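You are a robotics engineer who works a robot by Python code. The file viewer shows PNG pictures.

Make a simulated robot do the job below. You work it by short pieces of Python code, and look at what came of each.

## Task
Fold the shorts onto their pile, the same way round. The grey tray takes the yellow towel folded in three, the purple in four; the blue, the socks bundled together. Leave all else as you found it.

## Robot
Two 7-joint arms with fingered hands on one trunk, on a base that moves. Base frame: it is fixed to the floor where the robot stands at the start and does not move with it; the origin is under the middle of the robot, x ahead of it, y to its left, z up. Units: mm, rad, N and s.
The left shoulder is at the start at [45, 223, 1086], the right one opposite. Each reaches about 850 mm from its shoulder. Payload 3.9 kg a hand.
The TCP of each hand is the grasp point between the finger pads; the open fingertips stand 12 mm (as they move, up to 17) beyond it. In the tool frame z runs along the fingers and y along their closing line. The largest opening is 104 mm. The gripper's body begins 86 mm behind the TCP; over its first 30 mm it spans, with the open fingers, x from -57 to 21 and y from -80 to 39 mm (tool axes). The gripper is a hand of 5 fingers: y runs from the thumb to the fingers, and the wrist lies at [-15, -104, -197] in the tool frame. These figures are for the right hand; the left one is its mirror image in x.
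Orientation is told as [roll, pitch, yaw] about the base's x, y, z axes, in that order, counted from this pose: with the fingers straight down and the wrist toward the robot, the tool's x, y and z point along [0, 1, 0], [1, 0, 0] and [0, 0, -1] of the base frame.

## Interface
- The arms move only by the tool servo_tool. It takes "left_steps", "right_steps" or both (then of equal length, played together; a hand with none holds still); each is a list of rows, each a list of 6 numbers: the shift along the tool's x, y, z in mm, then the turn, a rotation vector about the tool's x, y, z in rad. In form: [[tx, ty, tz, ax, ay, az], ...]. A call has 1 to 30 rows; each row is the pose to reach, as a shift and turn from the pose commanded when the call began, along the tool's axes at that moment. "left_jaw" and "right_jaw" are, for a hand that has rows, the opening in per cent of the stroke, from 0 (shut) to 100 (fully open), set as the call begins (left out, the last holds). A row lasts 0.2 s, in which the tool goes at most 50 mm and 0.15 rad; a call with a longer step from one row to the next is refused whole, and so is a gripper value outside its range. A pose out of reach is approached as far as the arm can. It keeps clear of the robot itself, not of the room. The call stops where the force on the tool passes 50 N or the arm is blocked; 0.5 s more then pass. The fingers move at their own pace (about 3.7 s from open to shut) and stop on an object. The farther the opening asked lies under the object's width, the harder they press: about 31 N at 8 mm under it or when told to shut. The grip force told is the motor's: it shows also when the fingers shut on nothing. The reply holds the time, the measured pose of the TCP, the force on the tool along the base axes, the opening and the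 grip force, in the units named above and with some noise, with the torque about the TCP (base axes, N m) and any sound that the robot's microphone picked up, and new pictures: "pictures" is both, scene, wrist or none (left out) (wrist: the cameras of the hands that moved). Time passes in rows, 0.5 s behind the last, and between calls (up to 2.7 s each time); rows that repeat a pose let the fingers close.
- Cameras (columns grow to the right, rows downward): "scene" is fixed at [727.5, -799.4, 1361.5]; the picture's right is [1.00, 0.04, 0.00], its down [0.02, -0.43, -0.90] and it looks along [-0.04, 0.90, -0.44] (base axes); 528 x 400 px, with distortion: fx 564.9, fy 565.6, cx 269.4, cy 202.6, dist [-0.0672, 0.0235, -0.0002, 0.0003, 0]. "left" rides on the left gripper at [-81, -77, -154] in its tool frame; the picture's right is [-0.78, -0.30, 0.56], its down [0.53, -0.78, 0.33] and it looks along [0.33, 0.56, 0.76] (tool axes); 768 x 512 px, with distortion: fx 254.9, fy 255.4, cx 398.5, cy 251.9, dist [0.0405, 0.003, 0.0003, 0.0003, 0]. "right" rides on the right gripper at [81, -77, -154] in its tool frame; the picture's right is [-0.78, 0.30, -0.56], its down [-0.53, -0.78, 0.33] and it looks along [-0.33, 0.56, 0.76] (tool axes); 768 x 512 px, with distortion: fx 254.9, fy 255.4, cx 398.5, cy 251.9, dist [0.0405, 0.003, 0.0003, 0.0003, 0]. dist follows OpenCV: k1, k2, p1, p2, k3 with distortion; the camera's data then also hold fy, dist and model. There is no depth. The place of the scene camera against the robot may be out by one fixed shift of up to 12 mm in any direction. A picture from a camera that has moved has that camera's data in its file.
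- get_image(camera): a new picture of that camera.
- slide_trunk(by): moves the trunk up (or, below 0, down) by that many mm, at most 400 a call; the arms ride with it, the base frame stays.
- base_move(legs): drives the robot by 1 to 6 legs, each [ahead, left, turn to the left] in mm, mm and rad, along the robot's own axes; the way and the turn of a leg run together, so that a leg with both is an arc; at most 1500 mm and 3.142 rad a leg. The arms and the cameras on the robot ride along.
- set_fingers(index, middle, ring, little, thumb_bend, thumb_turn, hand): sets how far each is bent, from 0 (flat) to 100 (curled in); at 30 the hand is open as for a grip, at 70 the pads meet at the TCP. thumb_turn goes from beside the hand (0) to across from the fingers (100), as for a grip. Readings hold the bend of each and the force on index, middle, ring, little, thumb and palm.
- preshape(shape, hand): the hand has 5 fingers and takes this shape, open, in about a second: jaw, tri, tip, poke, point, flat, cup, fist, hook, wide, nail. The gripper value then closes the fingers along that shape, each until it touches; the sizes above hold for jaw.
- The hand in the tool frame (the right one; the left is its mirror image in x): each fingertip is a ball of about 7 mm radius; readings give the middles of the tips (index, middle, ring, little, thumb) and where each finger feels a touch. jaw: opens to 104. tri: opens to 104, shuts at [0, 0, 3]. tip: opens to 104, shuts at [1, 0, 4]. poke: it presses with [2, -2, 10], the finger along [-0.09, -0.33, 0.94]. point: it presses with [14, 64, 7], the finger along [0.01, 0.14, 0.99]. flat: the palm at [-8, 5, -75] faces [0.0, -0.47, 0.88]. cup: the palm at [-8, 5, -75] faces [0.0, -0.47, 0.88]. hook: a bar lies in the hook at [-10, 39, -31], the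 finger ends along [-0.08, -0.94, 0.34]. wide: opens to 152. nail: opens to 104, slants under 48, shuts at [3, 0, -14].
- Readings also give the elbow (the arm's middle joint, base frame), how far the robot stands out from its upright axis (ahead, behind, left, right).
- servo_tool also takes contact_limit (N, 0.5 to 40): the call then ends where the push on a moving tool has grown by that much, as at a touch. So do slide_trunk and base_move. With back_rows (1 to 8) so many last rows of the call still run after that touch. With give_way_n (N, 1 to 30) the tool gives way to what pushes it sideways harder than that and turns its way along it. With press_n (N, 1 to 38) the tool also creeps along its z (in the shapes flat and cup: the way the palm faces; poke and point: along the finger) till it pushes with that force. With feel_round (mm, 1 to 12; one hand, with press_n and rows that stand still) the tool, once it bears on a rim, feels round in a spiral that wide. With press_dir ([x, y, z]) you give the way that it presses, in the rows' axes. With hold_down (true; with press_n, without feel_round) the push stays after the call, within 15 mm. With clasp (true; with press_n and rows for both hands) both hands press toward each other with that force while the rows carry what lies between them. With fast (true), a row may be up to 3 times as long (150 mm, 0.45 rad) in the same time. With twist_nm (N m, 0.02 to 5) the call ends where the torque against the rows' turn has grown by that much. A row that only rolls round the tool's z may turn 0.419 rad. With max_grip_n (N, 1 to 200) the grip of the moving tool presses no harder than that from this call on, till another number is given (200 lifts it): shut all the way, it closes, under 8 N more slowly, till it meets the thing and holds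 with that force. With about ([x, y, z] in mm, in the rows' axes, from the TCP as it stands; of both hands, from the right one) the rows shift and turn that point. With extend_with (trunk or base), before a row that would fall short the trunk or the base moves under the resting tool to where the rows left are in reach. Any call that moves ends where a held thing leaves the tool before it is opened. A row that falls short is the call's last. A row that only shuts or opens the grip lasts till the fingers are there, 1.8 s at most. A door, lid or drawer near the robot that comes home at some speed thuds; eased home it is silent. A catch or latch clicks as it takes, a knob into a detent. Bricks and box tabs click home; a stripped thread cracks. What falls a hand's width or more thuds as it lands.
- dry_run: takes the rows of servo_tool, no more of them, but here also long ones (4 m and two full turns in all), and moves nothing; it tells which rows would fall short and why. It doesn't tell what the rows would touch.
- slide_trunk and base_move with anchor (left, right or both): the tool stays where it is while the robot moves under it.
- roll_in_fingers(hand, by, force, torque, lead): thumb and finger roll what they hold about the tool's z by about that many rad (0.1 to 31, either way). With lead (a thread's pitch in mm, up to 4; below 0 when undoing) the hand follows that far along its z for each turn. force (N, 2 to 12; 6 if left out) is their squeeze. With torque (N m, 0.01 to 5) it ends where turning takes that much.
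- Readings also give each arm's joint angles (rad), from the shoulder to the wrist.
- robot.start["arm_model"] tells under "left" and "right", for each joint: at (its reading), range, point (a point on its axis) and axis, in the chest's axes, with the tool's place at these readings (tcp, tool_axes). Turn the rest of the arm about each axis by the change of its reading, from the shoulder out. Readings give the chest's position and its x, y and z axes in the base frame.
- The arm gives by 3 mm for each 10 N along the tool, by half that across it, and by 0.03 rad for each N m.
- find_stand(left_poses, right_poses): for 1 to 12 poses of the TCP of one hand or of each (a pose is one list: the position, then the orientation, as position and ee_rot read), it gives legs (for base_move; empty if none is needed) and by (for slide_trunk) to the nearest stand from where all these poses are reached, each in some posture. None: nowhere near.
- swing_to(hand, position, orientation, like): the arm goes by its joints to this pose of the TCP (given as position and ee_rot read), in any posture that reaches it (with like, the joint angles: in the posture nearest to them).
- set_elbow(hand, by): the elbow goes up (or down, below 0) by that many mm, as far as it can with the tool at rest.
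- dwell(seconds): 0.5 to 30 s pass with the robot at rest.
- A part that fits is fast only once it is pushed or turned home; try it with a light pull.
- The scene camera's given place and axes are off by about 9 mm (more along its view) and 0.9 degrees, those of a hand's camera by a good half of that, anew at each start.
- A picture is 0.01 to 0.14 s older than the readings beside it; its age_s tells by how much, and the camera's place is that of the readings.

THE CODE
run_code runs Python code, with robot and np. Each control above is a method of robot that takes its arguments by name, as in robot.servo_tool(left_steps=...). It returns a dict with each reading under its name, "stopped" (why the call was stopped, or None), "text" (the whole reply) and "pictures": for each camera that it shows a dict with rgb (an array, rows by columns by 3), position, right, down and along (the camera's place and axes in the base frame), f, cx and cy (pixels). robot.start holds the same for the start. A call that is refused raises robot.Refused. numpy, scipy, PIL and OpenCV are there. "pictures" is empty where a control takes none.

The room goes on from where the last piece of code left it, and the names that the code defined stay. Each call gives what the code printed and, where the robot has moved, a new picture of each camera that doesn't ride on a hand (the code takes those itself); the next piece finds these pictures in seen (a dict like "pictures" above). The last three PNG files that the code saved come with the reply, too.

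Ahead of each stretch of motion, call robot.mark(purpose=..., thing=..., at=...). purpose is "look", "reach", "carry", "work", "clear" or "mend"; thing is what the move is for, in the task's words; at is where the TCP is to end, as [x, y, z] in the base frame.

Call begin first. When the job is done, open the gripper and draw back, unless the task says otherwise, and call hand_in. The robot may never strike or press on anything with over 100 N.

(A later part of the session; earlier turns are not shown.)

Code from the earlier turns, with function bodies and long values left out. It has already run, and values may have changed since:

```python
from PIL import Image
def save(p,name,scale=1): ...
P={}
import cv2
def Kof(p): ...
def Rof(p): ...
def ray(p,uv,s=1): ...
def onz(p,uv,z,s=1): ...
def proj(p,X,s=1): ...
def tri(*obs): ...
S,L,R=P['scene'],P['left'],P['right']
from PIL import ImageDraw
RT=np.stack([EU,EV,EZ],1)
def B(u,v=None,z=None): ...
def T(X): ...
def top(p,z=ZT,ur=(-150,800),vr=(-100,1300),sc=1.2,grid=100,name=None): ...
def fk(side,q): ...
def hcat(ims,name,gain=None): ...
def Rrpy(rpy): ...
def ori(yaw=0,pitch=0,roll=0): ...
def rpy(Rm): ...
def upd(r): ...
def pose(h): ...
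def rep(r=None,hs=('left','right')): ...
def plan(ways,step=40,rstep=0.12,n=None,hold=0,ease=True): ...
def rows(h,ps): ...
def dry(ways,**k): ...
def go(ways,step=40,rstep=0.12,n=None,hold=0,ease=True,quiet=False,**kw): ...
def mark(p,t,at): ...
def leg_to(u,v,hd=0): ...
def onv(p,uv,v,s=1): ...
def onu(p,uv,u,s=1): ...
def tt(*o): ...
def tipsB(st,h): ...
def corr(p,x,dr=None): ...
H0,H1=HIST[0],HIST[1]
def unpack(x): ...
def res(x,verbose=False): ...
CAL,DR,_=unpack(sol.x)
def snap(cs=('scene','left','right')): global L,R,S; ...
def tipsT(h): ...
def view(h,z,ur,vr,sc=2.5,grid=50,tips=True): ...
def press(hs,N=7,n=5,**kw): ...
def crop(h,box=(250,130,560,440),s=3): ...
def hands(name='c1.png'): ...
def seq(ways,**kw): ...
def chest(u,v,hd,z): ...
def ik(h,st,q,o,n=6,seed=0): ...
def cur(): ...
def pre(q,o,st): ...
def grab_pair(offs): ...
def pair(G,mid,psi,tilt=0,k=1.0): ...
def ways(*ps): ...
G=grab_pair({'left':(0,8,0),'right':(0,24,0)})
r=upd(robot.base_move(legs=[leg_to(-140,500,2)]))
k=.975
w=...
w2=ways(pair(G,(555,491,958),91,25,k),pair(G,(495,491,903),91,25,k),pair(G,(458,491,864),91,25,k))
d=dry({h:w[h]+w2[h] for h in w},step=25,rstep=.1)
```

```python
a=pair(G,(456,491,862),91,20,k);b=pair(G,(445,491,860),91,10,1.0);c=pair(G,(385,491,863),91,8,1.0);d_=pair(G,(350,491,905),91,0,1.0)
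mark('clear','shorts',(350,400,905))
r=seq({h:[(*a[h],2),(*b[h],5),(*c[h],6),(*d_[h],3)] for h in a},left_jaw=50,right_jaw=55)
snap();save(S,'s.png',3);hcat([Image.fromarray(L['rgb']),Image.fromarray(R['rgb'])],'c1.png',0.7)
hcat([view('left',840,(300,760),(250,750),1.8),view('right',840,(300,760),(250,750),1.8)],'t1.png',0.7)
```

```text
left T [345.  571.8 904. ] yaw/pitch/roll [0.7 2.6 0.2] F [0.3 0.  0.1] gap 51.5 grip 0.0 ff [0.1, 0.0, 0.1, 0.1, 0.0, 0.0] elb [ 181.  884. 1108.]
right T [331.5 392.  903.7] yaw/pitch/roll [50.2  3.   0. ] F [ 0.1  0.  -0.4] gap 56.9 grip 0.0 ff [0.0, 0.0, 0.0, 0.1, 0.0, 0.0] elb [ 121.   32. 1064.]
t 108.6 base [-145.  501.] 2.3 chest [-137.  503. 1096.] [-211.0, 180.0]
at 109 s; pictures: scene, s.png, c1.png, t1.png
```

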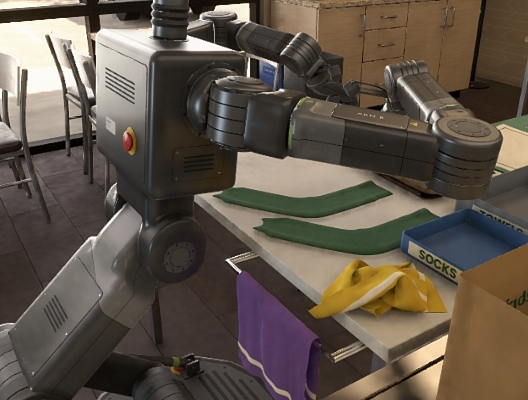

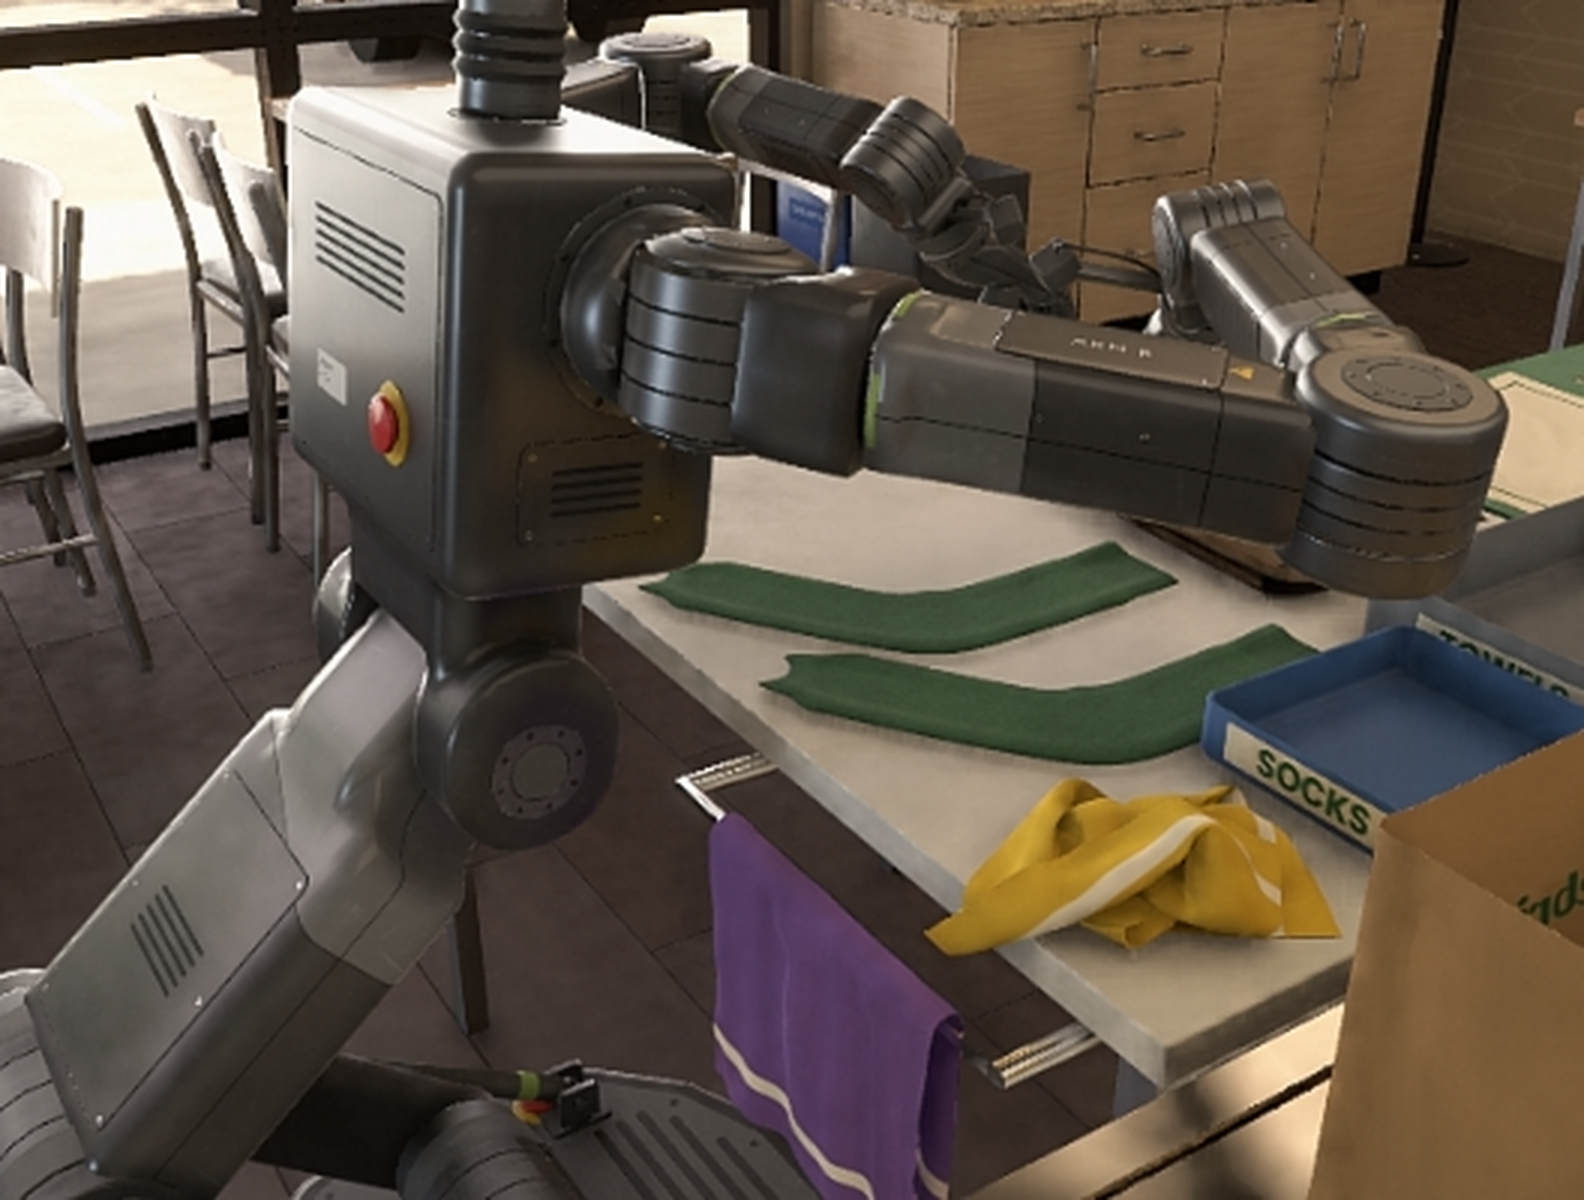

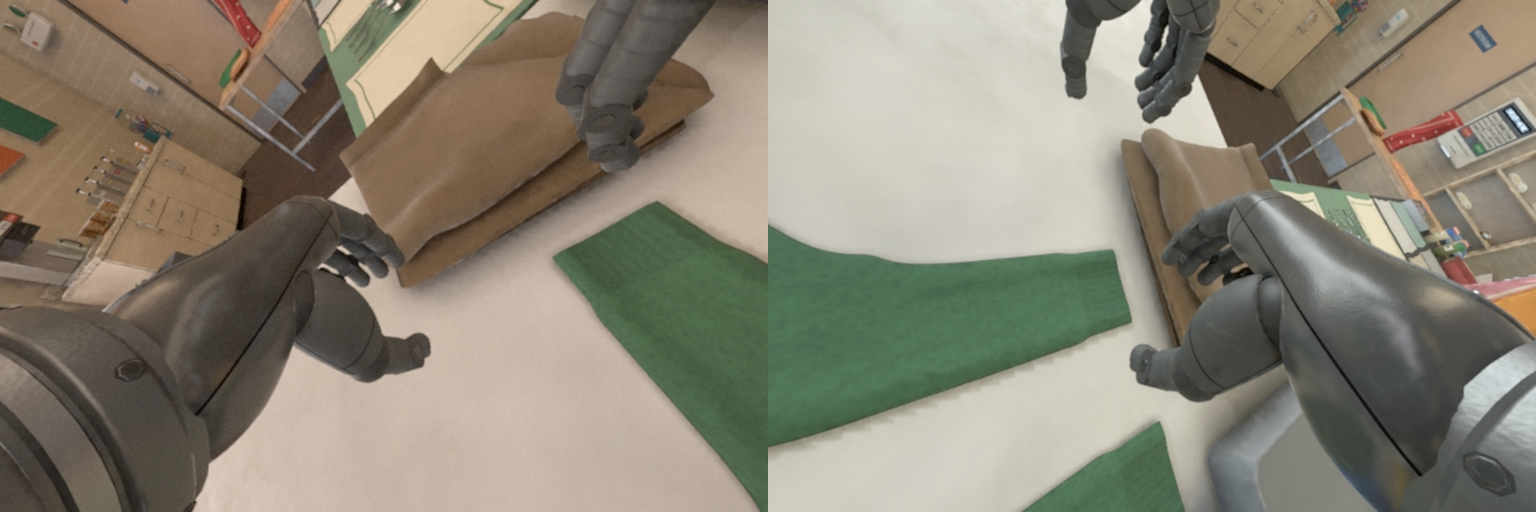

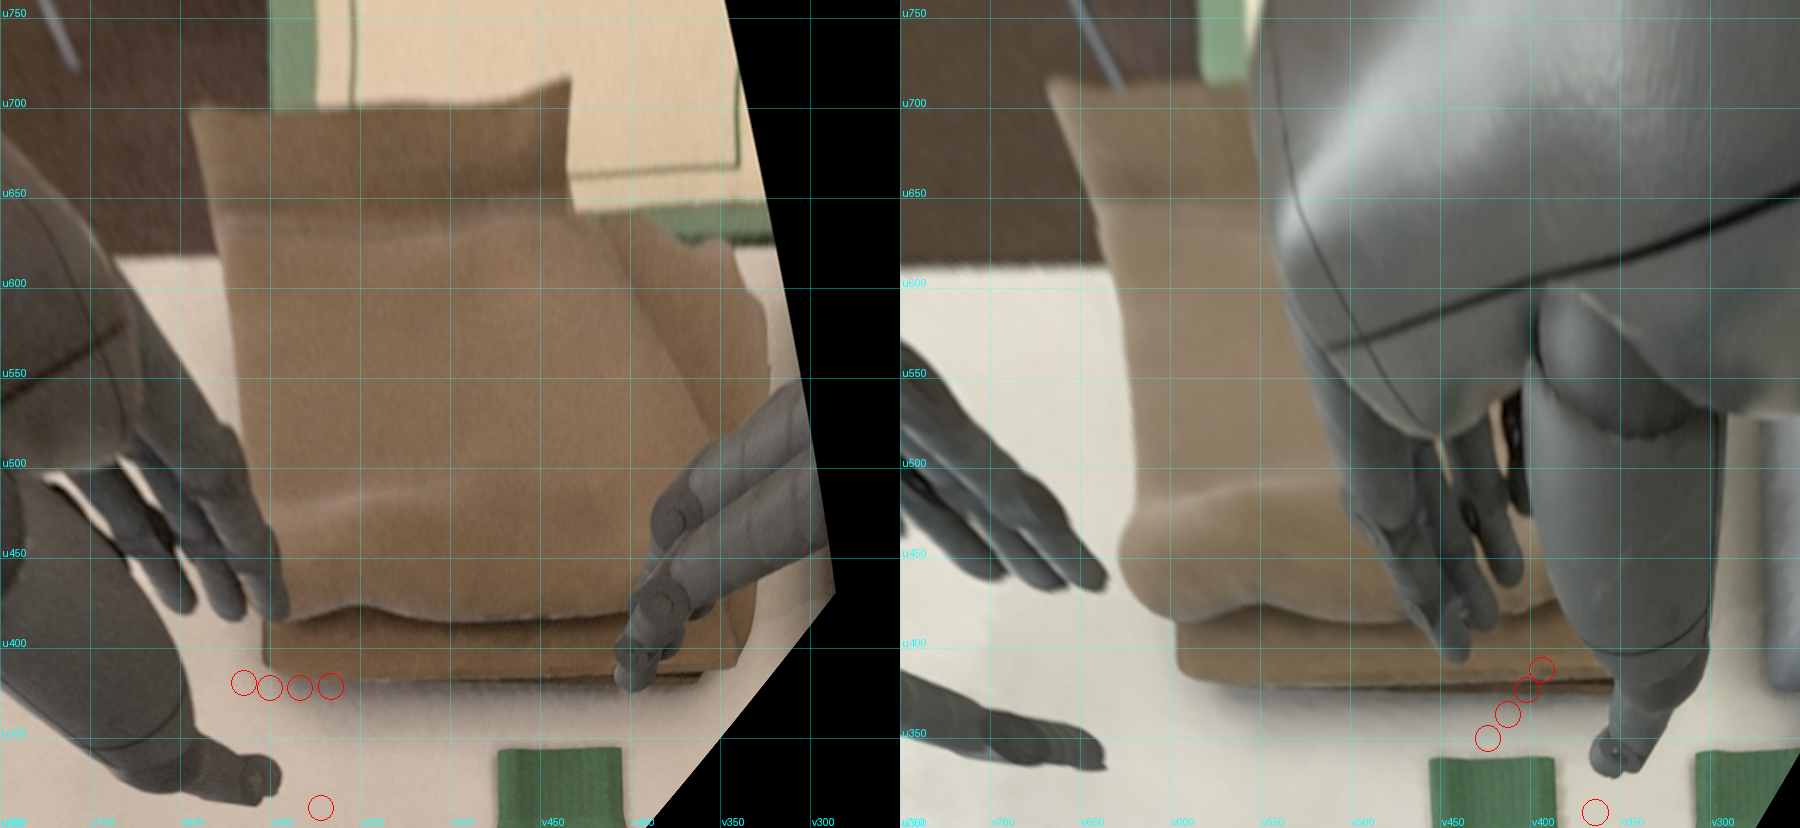

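```python
R0c=corr(H0['right'],CAL['right']);L0c=corr(H0['left'],CAL['left']);S0c=corr(H0['scene'],CAL['scene'])
print('bag',[T(onz(R0c,q,800,2)).round() for q in [(910,55),(975,250),(1060,285)]],tt((S0c,(1385,822),3),(R0c,(1236,5),2)))
print('tips jar',[T(onz(R0c,q,800,2)).round() for q in [(1112,430),(1140,460)]])
a=top(R0c,z=800,ur=(-900,300),vr=(-600,400),sc=0.9);a.save('t0.png')
im=Image.fromarray(H0['scene']['rgb']).crop((300,250,455,325)).resize((155*10,75*10),Image.BICUBIC);im.save('c0.png')
for st in [(-330,430,0,1095),(-330,480,-20,1095),(-300,520,-30,1095)]:
    print(st)
    for h,q,y,p in [('right',(100,100,1000),0,0),('right',(-30,137,810),0,0),('right',(130,30,815),0,0),('left',(-30,137,815),-70,0),('left',(110,200,815),-70,0)]:
        print(' ',h,q,y,ik(h,st,q,ori(y,p),n=2))
```

```text
bag [array([ 238., -131.,  800.]), array([ -21., -133.,  800.]), array([ -14., -301.,  800.])] (array([ -25.3, -118.6, 1005.2]), [1.8, 1.8])
tips jar [array([-205., -288.,  800.]), array([-237., -328.,  800.])]
(-330, 430, 0, 1095)
  right (100, 100, 1000) 0 {'err': 0.0, 'margin': 0.32, 'j': 4, 'q': array([ 1.36,  1.36, -0.81,  2.19,  1.31, -1.51,  0.77]), 'elb': array([-203., -111., 1078.]), 'wr': array([  -4.,   85., 1197.])}
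  right (-30, 137, 810) 0 {'err': 32.0, 'margin': 0.0, 'j': 4, 'q': array([ 0.5 ,  1.66, -0.87,  2.51,  0.62, -0.89,  1.25]), 'elb': array([-279., -121., 1110.]), 'wr': array([-100.,   97.,  998.])}
  right (130, 30, 815) 0 {'err': 0.0, 'margin': 0.51, 'j': 4, 'q': array([ 0.29,  1.32, -0.27,  2.  ,  0.98, -1.03,  0.57]), 'elb': array([-251., -109., 1010.]), 'wr': array([  26.,   15., 1012.])}
  left (-30, 137, 815) -70 {'err': 0.0, 'margin': 0.1, 'j': 2, 'q': array([ 1.36, -0.3 , -1.57,  1.54,  0.87, -1.13,  0.67]), 'elb': array([  6., 537., 991.]), 'wr': array([ -52.,  240., 1012.])}
  left (110, 200, 815) -70 {'err': 0.0, 'margin': 0.3, 'j': 2, 'q': array([ 1.47, -0.1 , -1.56,  1.35,  1.18, -0.93,  0.28]), 'elb': array([  32.,  601., 1021.]), 'wr': array([  88.,  303., 1012.])}
(-330, 480, -20, 1095)
  right (100, 100, 1000) 0 {'err': 0.0, 'margin': 0.5, 'j': 6, 'q': array([ 1.47,  0.87, -0.93,  1.85,  1.22, -1.51,  0.51]), 'elb': array([-237.,  -46., 1054.]), 'wr': array([  -4.,   85., 1197.])}
  right (-30, 137, 810) 0 {'err': 0.0, 'margin': 0.15, 'j': 4, 'q': array([ 0.86,  1.21, -0.98,  2.36,  0.79, -1.13,  0.8 ]), 'elb': array([-376.,  -61., 1002.]), 'wr': array([-134.,  122., 1007.])}
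  right (130, 30, 815) 0 {'err': 0.0, 'margin': 0.89, 'j': 6, 'q': array([ 1.05,  0.87, -0.88,  1.62,  1.02, -1.12,  0.25]), 'elb': array([-270.,  -34.,  967.]), 'wr': array([  26.,   15., 1012.])}
  left (-30, 137, 815) -70 {'err': 0.0, 'margin': 0.31, 'j': 2, 'q': array([ 1.42, -0.09, -1.56,  1.6 ,  0.81, -1.18,  0.9 ]), 'elb': array([  65.,  520., 1006.]), 'wr': array([ -52.,  240., 1012.])}
  left (110, 200, 815) -70 {'err': 0.0, 'margin': 0.54, 'j': 2, 'q': array([ 1.2 ,  0.13, -1.18,  1.53,  0.83, -1.22,  0.36]), 'elb': array([ 72., 598., 944.]), 'wr': array([  88.,  303., 1012.])}
(-300, 520, -30, 1095)
  right (100, 100, 1000) 0 {'err': 0.0, 'margin': 0.5, 'j': 6, 'q': array([ 1.46,  0.71, -0.89,  1.72,  1.22, -1.51,  0.34]), 'elb': array([-252.,    3., 1043.]), 'wr': array([  -4.,   85., 1197.])}
  right (-30, 137, 810) 0 {'err': 0.0, 'margin': 0.27, 'j': 4, 'q': array([ 0.89,  1.1 , -0.96,  2.24,  0.91, -1.11,  0.55]), 'elb': array([-409.,   -3.,  983.]), 'wr': array([-134.,  122., 1007.])}
  right (130, 30, 815) 0 {'err': 0.0, 'margin': 0.9, 'j': 6, 'q': array([ 1.15,  0.7 , -0.95,  1.45,  1.1 , -1.11,  0.06]), 'elb': array([-274.,   17.,  966.]), 'wr': array([  26.,   15., 1012.])}
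  left (-30, 137, 815) -70 {'err': 0.0, 'margin': 0.35, 'j': 2, 'q': array([ 1.43, -0.06, -1.56,  1.6 ,  0.77, -1.24,  1.04]), 'elb': array([ 104.,  500., 1007.]), 'wr': array([ -52.,  240., 1012.])}
  left (110, 200, 815) -70 {'err': 0.0, 'margin': 0.61, 'j': 2, 'q': array([ 1.14,  0.21, -1.12,  1.63,  0.72, -1.31,  0.51]), 'elb': array([119., 593., 930.]), 'wr': array([  88.,  303., 1012.])}
at 109 s; pictures: t0.png, c0.png
```

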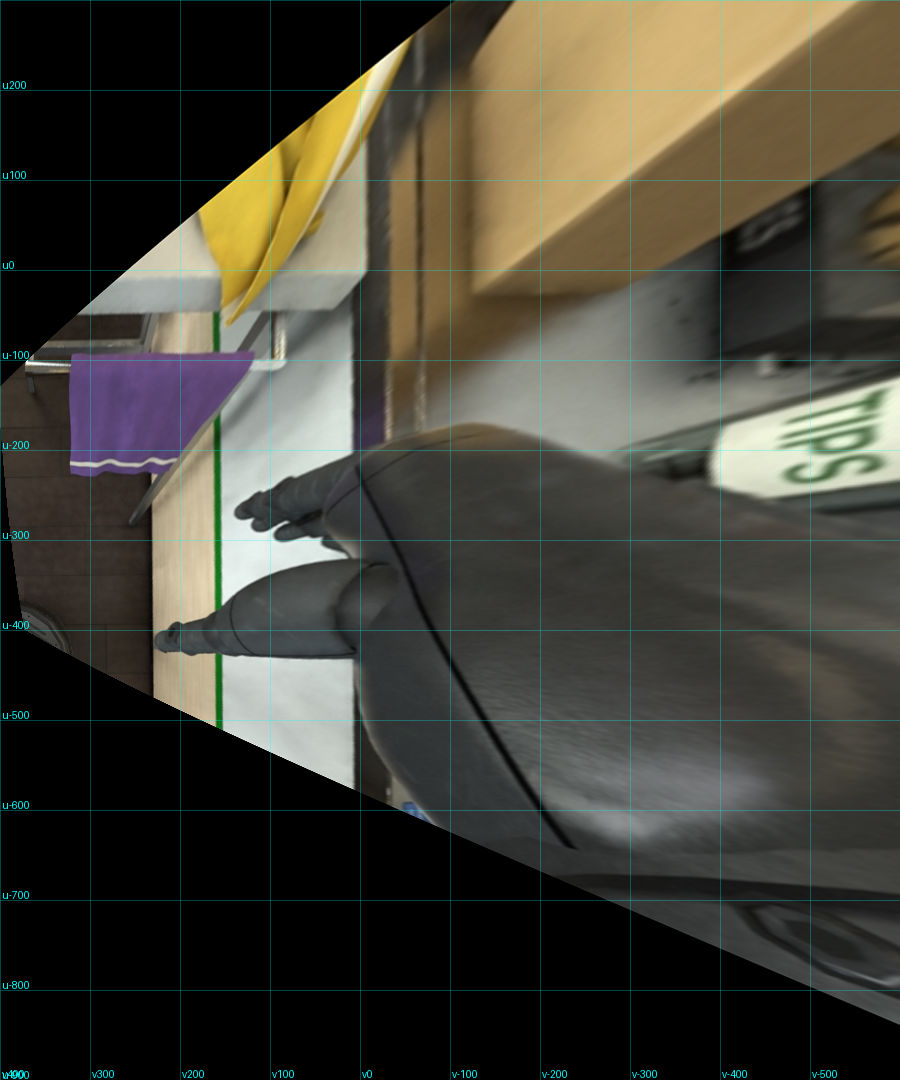

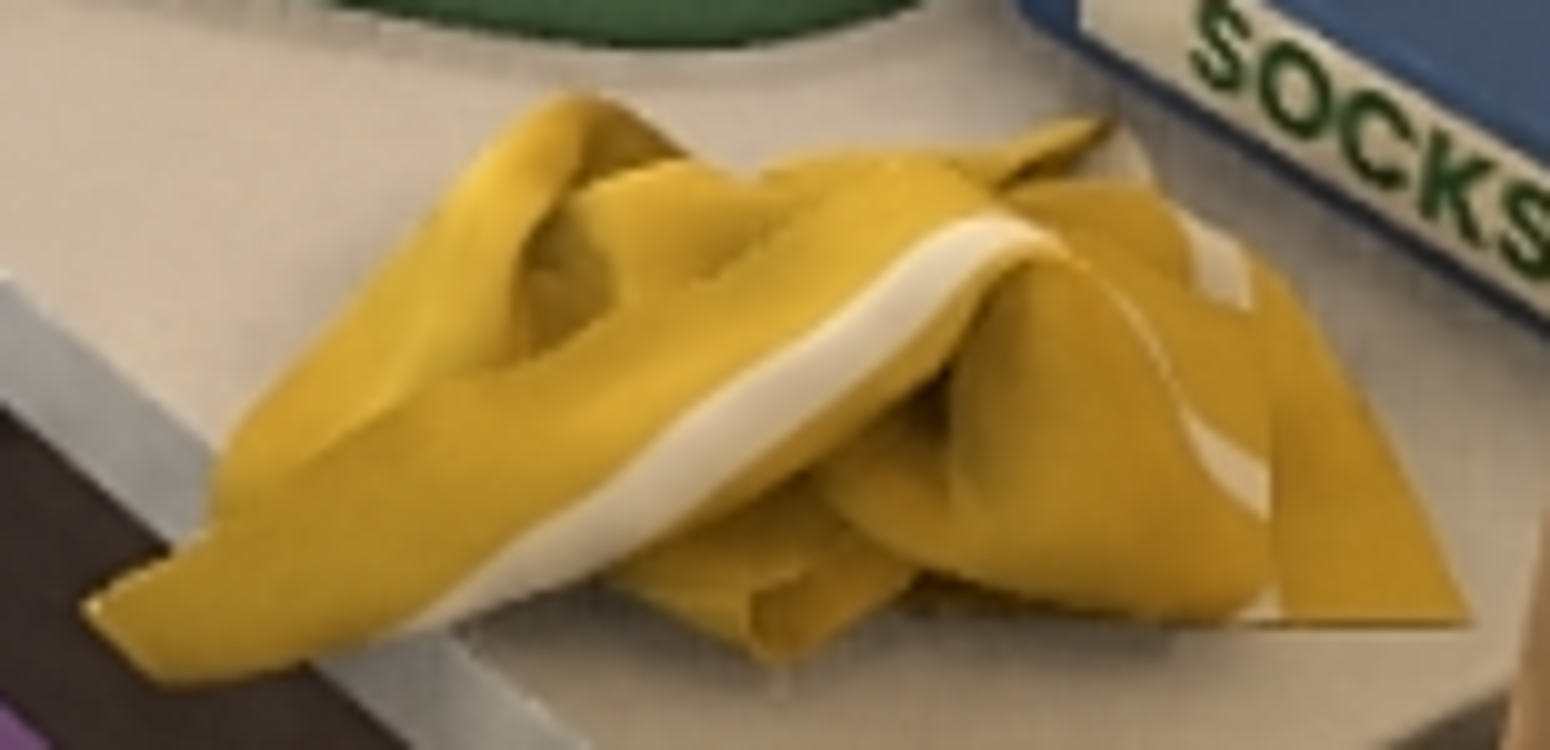

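```python
st=(-320,500,-25)
w={'left':[pre((130,320,960),ori(-60),st)],'right':[pre((110,90,980),ori(0),st)]}
print(w['left'][0][0],w['right'][0][0])
d=dry(w)
if 'every row' in d['text']:
    mark('reach','yellow towel',(110,90,980))
    go(w,left_jaw=50,right_jaw=50)
    snap();hcat([view('left',845,(300,760),(250,750),1.8),view('right',845,(300,760),(250,750),1.8)],'t0.png',0.7)
    r=upd(robot.base_move(legs=[leg_to(*st)]));rep(r)
    snap();hcat([Image.fromarray(L['rgb']),Image.fromarray(R['rgb'])],'c1.png',0.7)
    hcat([view('left',815,(-100,240),(-40,300),2.7),view('right',815,(-100,240),(-40,300),2.7)],'t1.png',0.8)
```

```text
(np.float64(337.9397552276016), np.float64(547.0389969792745), np.float64(960.0)) (np.float64(425.6263600875367), np.float64(333.47153848398415), np.float64(980.0))
7 rows: every row is in reach
left T [337.8 547.3 960.8] yaw/pitch/roll [-32.5   0.1   0.1] F [ 0.2 -0.3  0.2] gap 51.5 grip 0.1 ff [0.1, 0.0, 0.1, 0.0, 0.0, 0.0] elb [ 165.  905. 1131.]
right T [426.2 334.  979.6] yaw/pitch/roll [27.6 -0.1  0.3] F [ 0.   0.  -0.3] gap 51.5 grip 0.1 ff [0.0, 0.1, 0.0, 0.1, 0.0, 0.0] elb [ 145.   53. 1101.]
t 111.2 base [-145.  501.] 2.3 chest [-136.  503. 1094.] [-211.0, 180.0]
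left T [127.7 326.7 961.3] yaw/pitch/roll [-59.4   0.2   0.2] F [ 0.2 -0.2  0.1] gap 51.5 grip 0.2 ff [0.0, 0.0, 0.1, 0.0, 0.0, 0.0] elb [ 137.  724. 1131.]
right T [111.   96.3 980.7] yaw/pitch/roll [ 0.7 -0.3  0. ] F [ 0.   0.  -0.2] gap 51.5 grip 0.0 ff [0.0, 0.0, 0.0, 0.0, 0.0, 0.1] elb [-265.  -27. 1102.]
t 113.4 base [-318.  504.] -24.1 chest [-315.  500. 1095.] [-211.0, 180.0]
at 113 s; pictures: scene, t0.png, c1.png, t1.png
```

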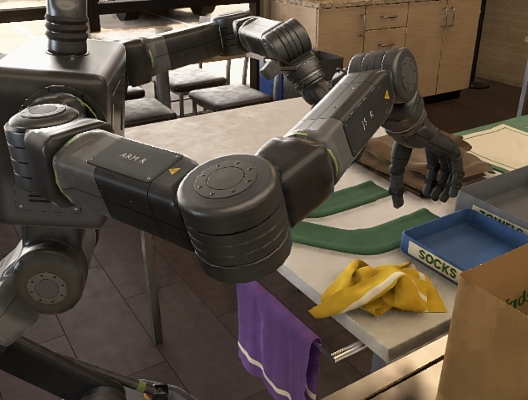

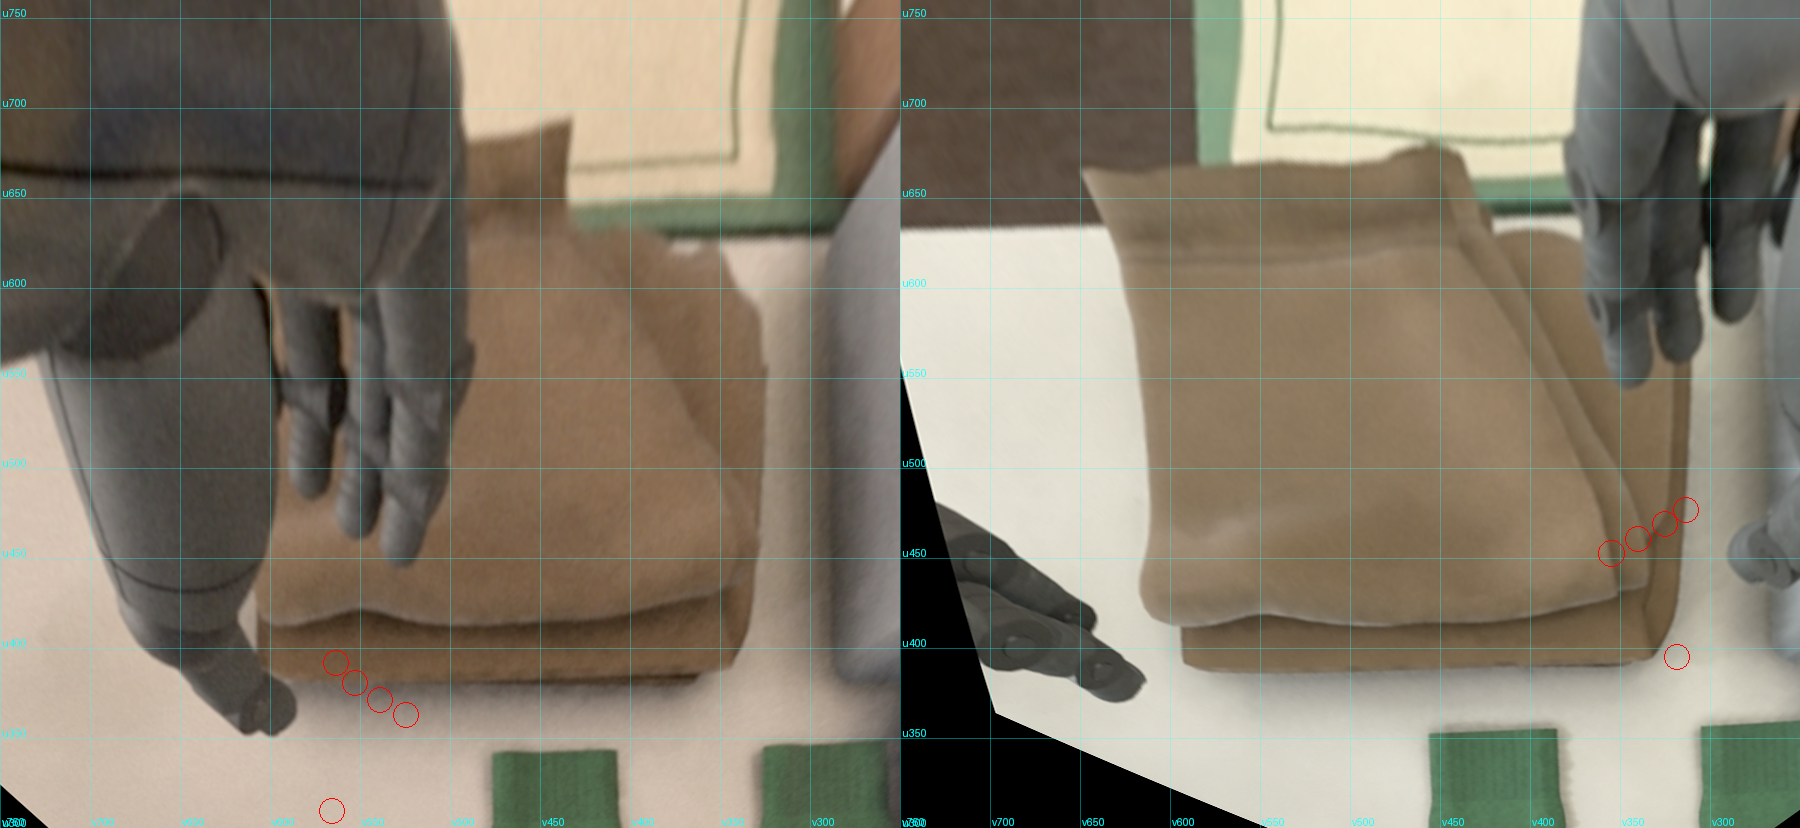

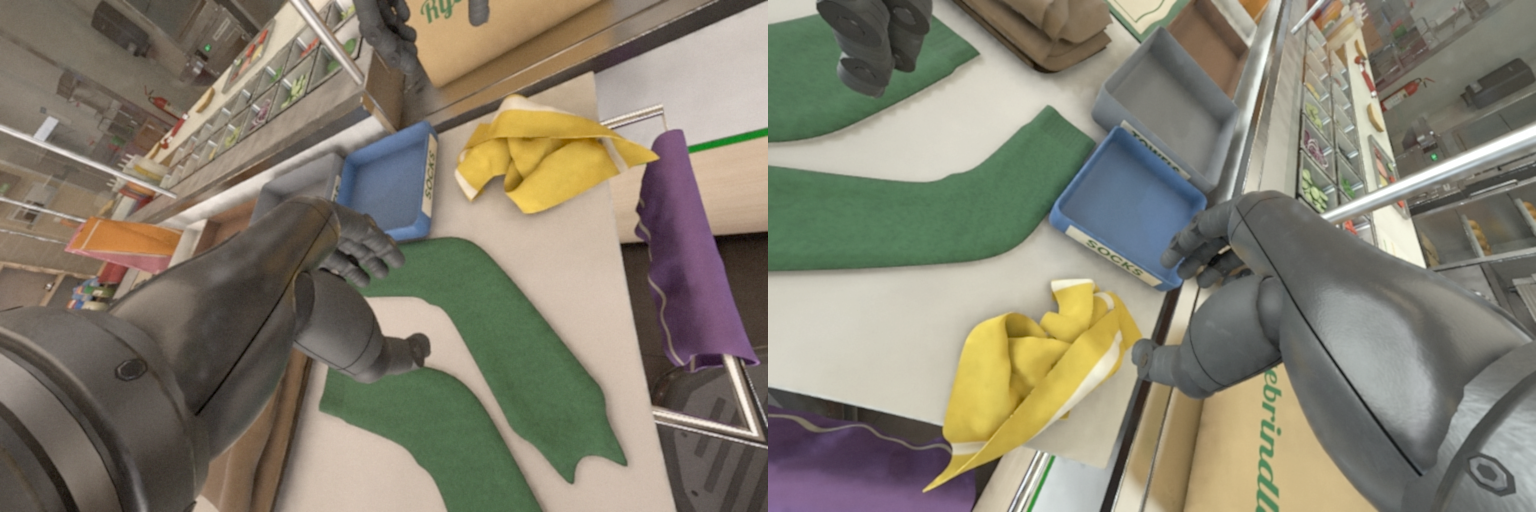

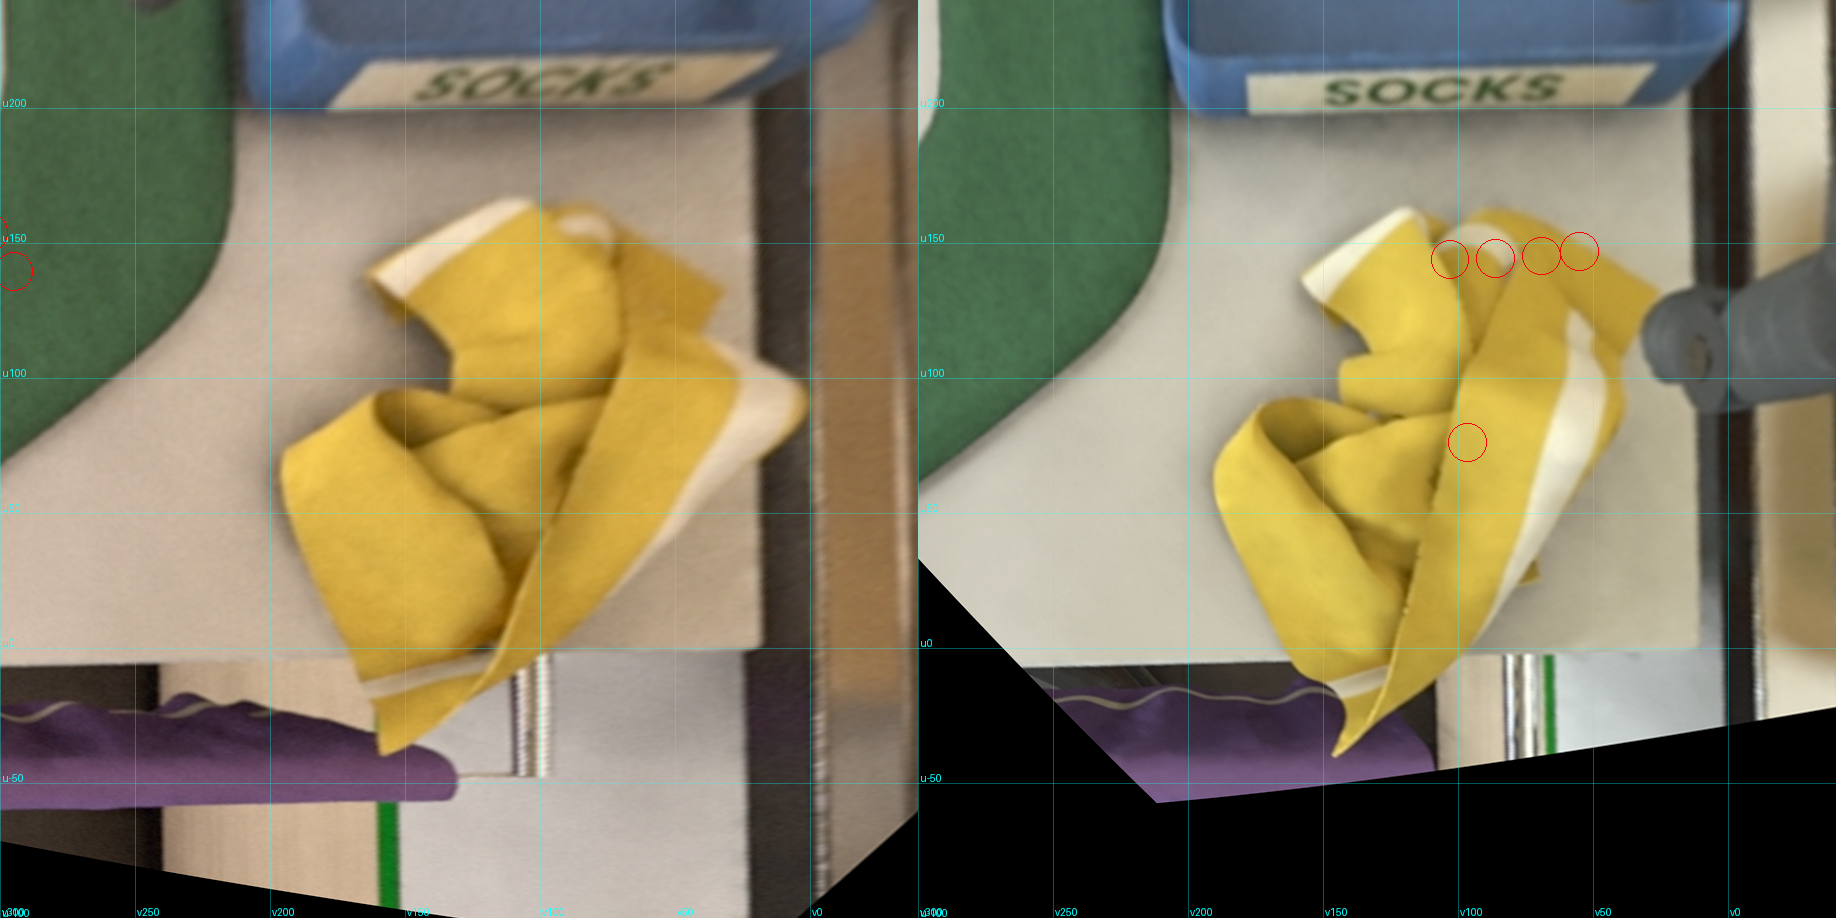

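```python
def zoom(h,box,s,name,g=1.0,src=None):
    im=Image.fromarray((src or P[h])['rgb']).crop(box).resize(((box[2]-box[0])*s,(box[3]-box[1])*s),Image.BICUBIC)
    a=np.asarray(im).astype(np.float32);bl=cv2.GaussianBlur(a,(0,0),s*1.2);a=np.clip(a+1.0*(a-bl),0,255)
    im=Image.fromarray((255*(a/255)**g).astype(np.uint8));d=ImageDraw.Draw(im)
    for x in range((box[0]//20+1)*20,box[2],20): d.line([((x-box[0]+.5)*s,0),((x-box[0]+.5)*s,8)],fill='cyan');d.text(((x-box[0])*s-6,10),str(x),fill='cyan')
    for y in range((box[1]//20+1)*20,box[3],20): d.line([(0,(y-box[1]+.5)*s),(8,(y-box[1]+.5)*s)],fill='cyan');d.text((10,(y-box[1])*s-3),str(y),fill='cyan')
    if name: im.save(name)
    return im
zoom('right',(140,260,400,505),5,'c0.png',1.3);zoom('left',(440,80,680,230),7,'c1.png',1.3);zoom('scene',(300,250,455,325),10,'c2.png',1.1)
```

```text
at 113 s; pictures: c0.png, c1.png, c2.png
```

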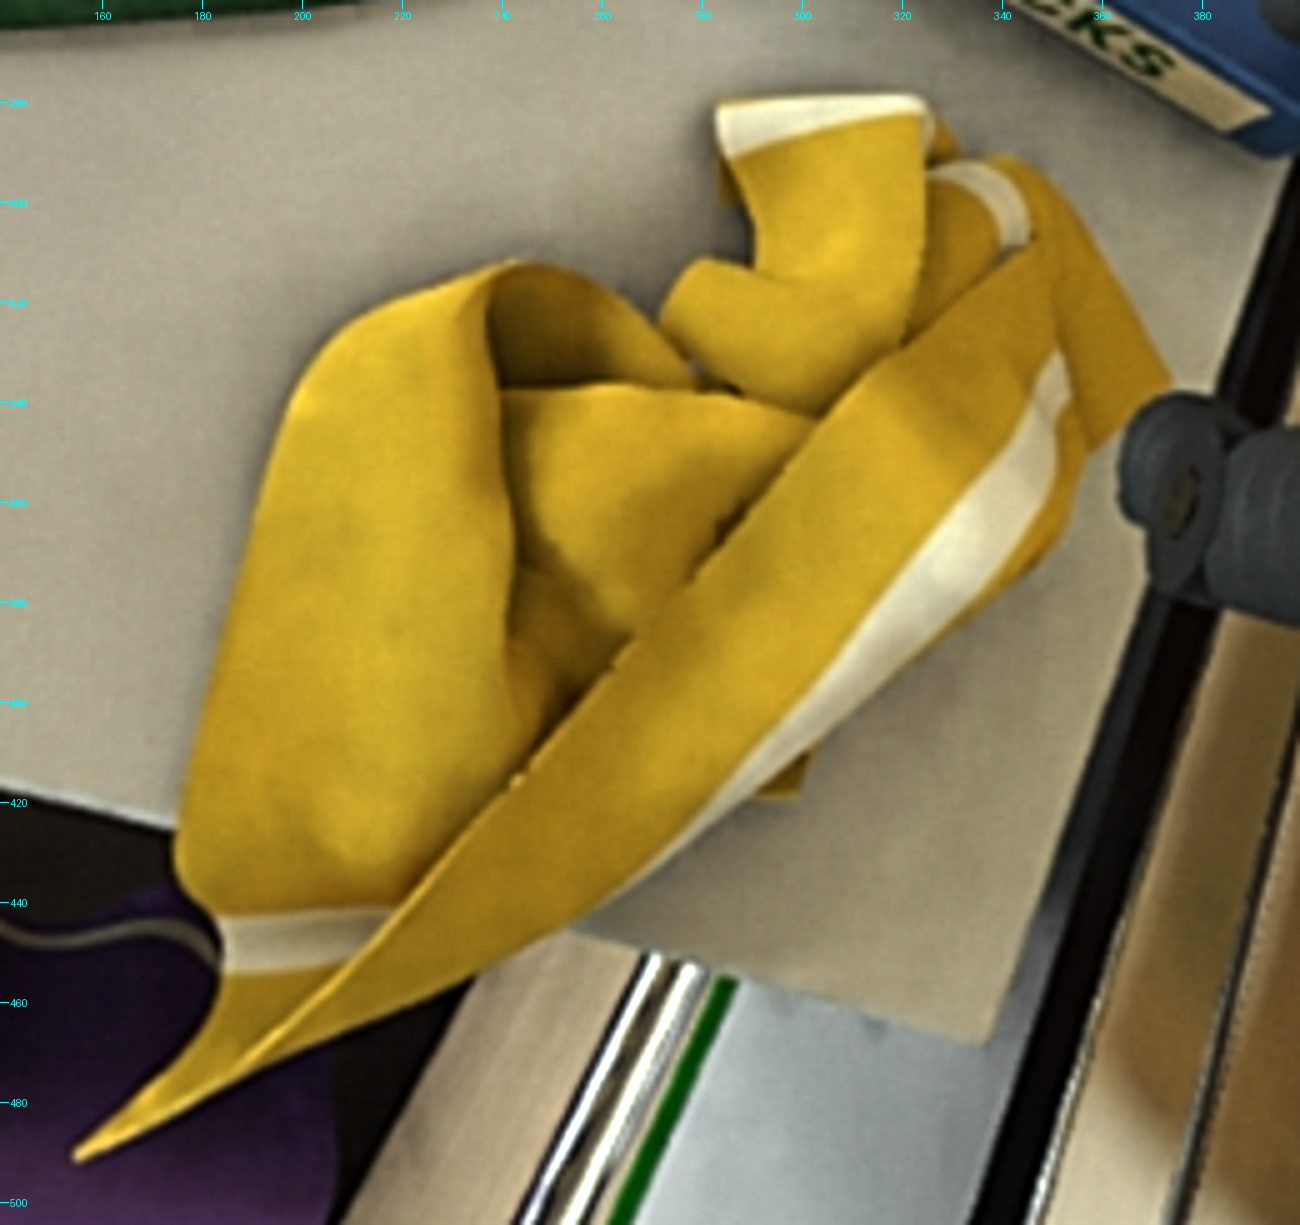

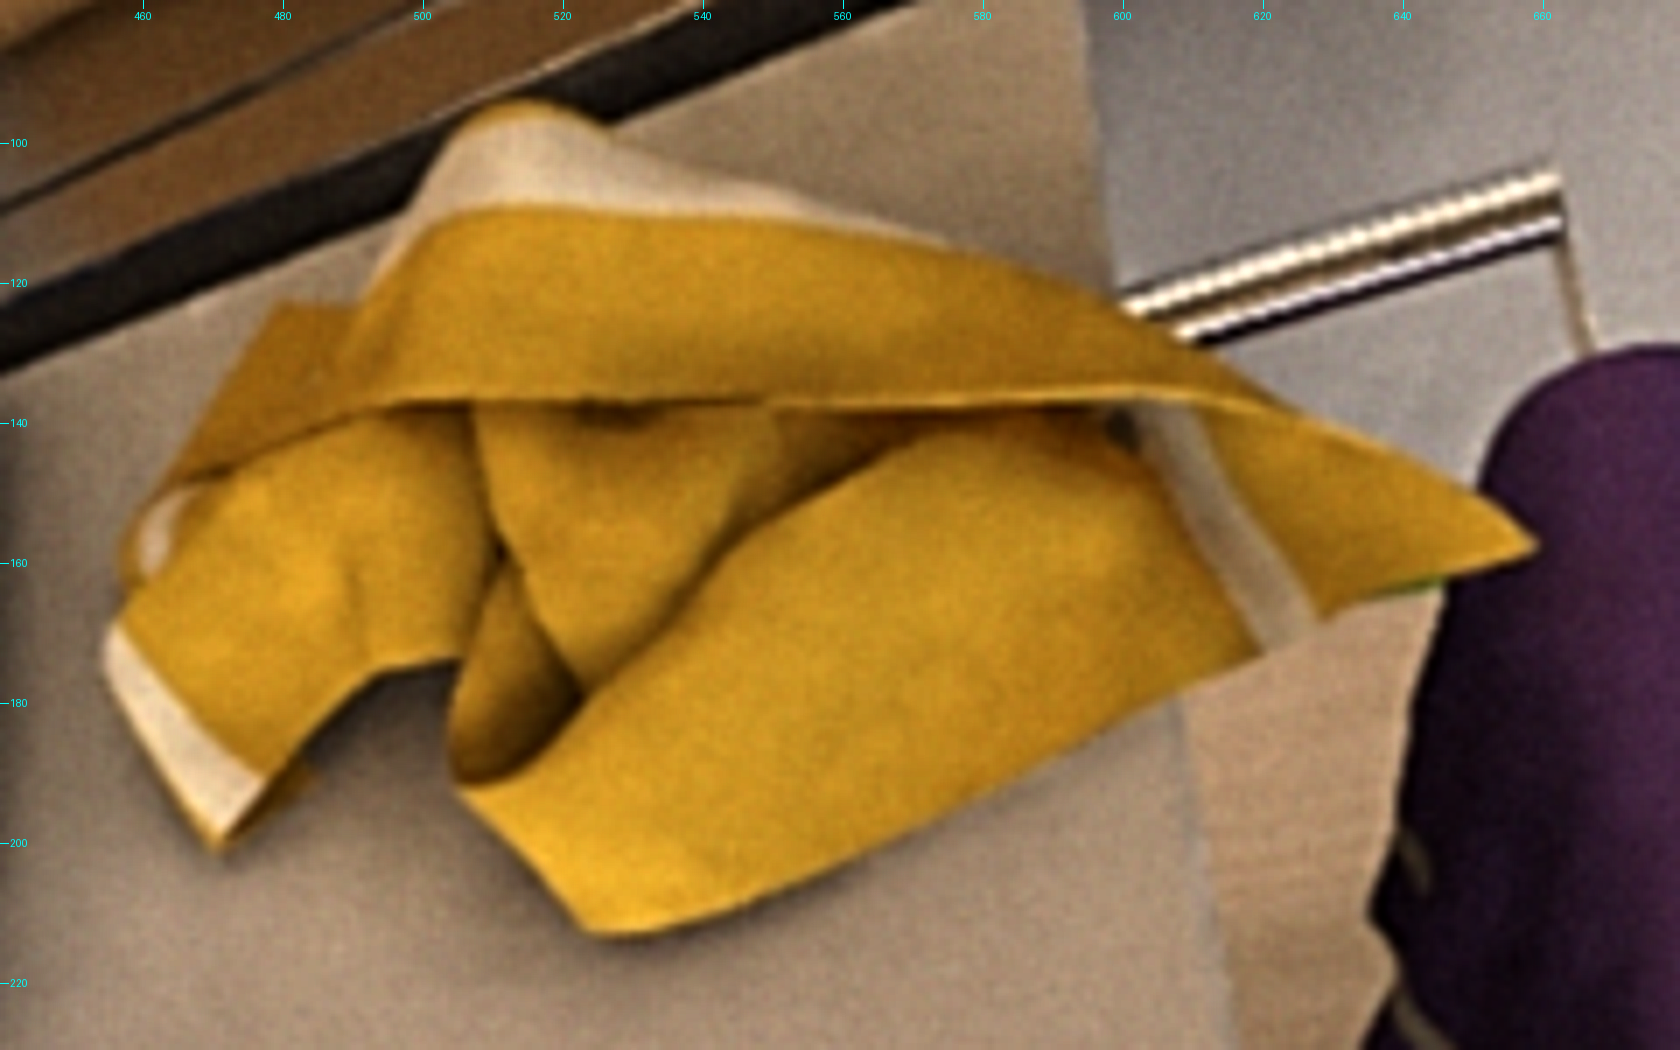

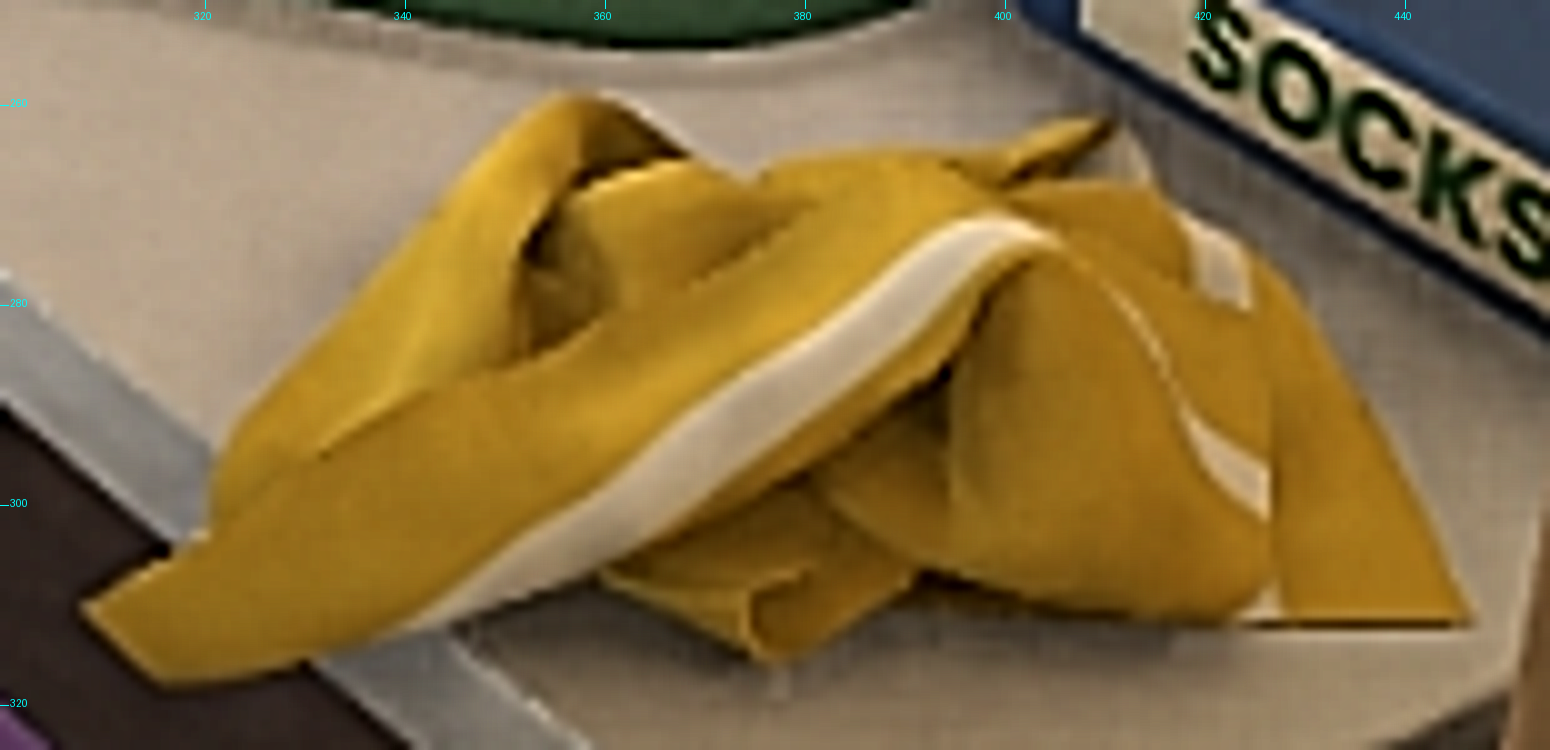

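```python
print('A',tt((L,(659.5,157.5),1),(R,(153.5,492),1)),tt((L,(659.5,157.5),1),(R,(153.5,492),1),(S,(307.5,310),1)))
print('stripe/long edge',tt((L,(628,168),1),(R,(183.5,453.5),1)),tt((L,(620,173),1),(R,(183,442.5),1)))
print('C',tt((L,(479.5,122.5),1),(R,(375,336),1)),tt((L,(479.5,122.5),1),(R,(375,336),1),(S,(446.5,311.5),1)))
print('B',tt((L,(468,146),1),(R,(348,308),1)),tt((R,(348,308),1),(S,(426,280),1)))
print('apex',tt((L,(512,97),1),(S,(399,274),1)))
print('table corner',T(onz(R,(337,468),800)),T(onz(S,(1166,1047),800,3)), T(onz(L,(610,195),800)),T(onz(R,(180,425),800)))
# short edge near A: intersect left rays with right curve
def match(pa,uv,pb,poly):
    o,d=ray(pa,uv);poly=np.array(poly,float);pts=np.vstack([np.linspace(poly[i],poly[i+1],30) for i in range(len(poly)-1)])
    best=min((tri((pa,uv,1),(pb,q,1)) for q in pts),key=lambda x:x[1][0]);return T(best[0]).round(1),best[1]
edgeR=[(154,491),(186,472),(219,440),(243,415),(267,385),(303,343),(320,328),(346,309)]
for q in [(645,149),(630,141),(615,137),(600,136),(570,137),(540,137),(510,136)]: print(q,match(L,q,R,edgeR))
```

```text
A (array([-44.9, 145.1, 795.1]), [0.7, 0.7]) (array([-44.9, 143.5, 792.1]), [0.2, 2.0, 1.8])
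stripe/long edge (array([-23.7, 141.7, 782.6]), [0.6, 0.6]) (array([-16.8, 147.5, 784.9]), [0.7, 0.7])
C (array([136.7,  18.5, 803.1]), [0.3, 0.3]) (array([139.2,  13.7, 797.6]), [0.9, 2.2, 1.6])
B (array([144.3,  76.5, 823.4]), [0.1, 0.1]) (array([148. ,  73.6, 820.3]), [3.2, 3.2])
apex (array([ 76.2,  65.4, 864. ]), [0.8, 0.8])
table corner [ -1.263   3.304 800.   ] [ -3.397  -4.936 800.   ] [ -4.762 181.196 800.   ] [ -5.43  158.469 800.   ]
(645, 149) (array([-34.1, 137.6, 803.9]), [0.1, 0.1])
(630, 141) (array([-22.7, 133.4, 817.3]), [0.2, 0.2])
(615, 137) (array([-11.2, 130.4, 825.6]), [0.1, 0.1])
(600, 136) (array([  0.1, 126.9, 829.1]), [0.1, 0.1])
(570, 137) (array([ 24.3, 121. , 833.8]), [0.2, 0.2])
(540, 137) (array([ 51.6, 116.8, 842.9]), [0.2, 0.2])
(510, 136) (array([ 80.4, 111.9, 854. ]), [0.0, 0.0])
at 113 s; pictures: none, as the robot has not moved
```

```python
oA=ori(82,0,-28);print(RT.T@oA)
w={'right':[((10,110,930),ori(50,0,-15)),((-45,135,850),oA),((-41,136,828),oA)]}
dry({'right':w['right']+[((-30,137,801),oA)]},step=30)
d=dry(w,step=35)
if 'every row' in d['text']:
    mark('reach','yellow towel',(-30,137,801))
    go(w,step=35,right_jaw=45)
    snap();zoom('right',(200,130,520,450),3,'c0.png',1.0);zoom('scene',(250,220,455,360),7,'c2.png',1.0)
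    print(tipsT('right'),proj(R,B(-44.9,145.1,795.1)))
```

```text
[[-0.874  0.139  0.465]
 [ 0.123  0.99  -0.065]
 [-0.469 -0.    -0.883]]
17 rows: every row is in reach
16 rows: every row is in reach
right T [-41.  135.5 827.7] yaw/pitch/roll [ 82.   -0.  -28.2] F [ 0.1 -0.1 -0.2] gap 46.4 grip 0.2 ff [0.0, 0.0, 0.0, 0.0, 0.0, 0.1] elb [-423.  -39. 1054.]
t 117.0 base [-318.  504.] -24.1 chest [-315.  500. 1095.] [-211.0, 180.0]
[[-40.352 165.324 820.846]
 [-25.945 162.893 829.582]
 [-12.366 162.8   840.88 ]
 [ -4.977 163.982 858.441]
 [-44.107 104.757 824.738]] [[359.505 284.482]]
at 117 s; pictures: scene, c0.png, c2.png
```

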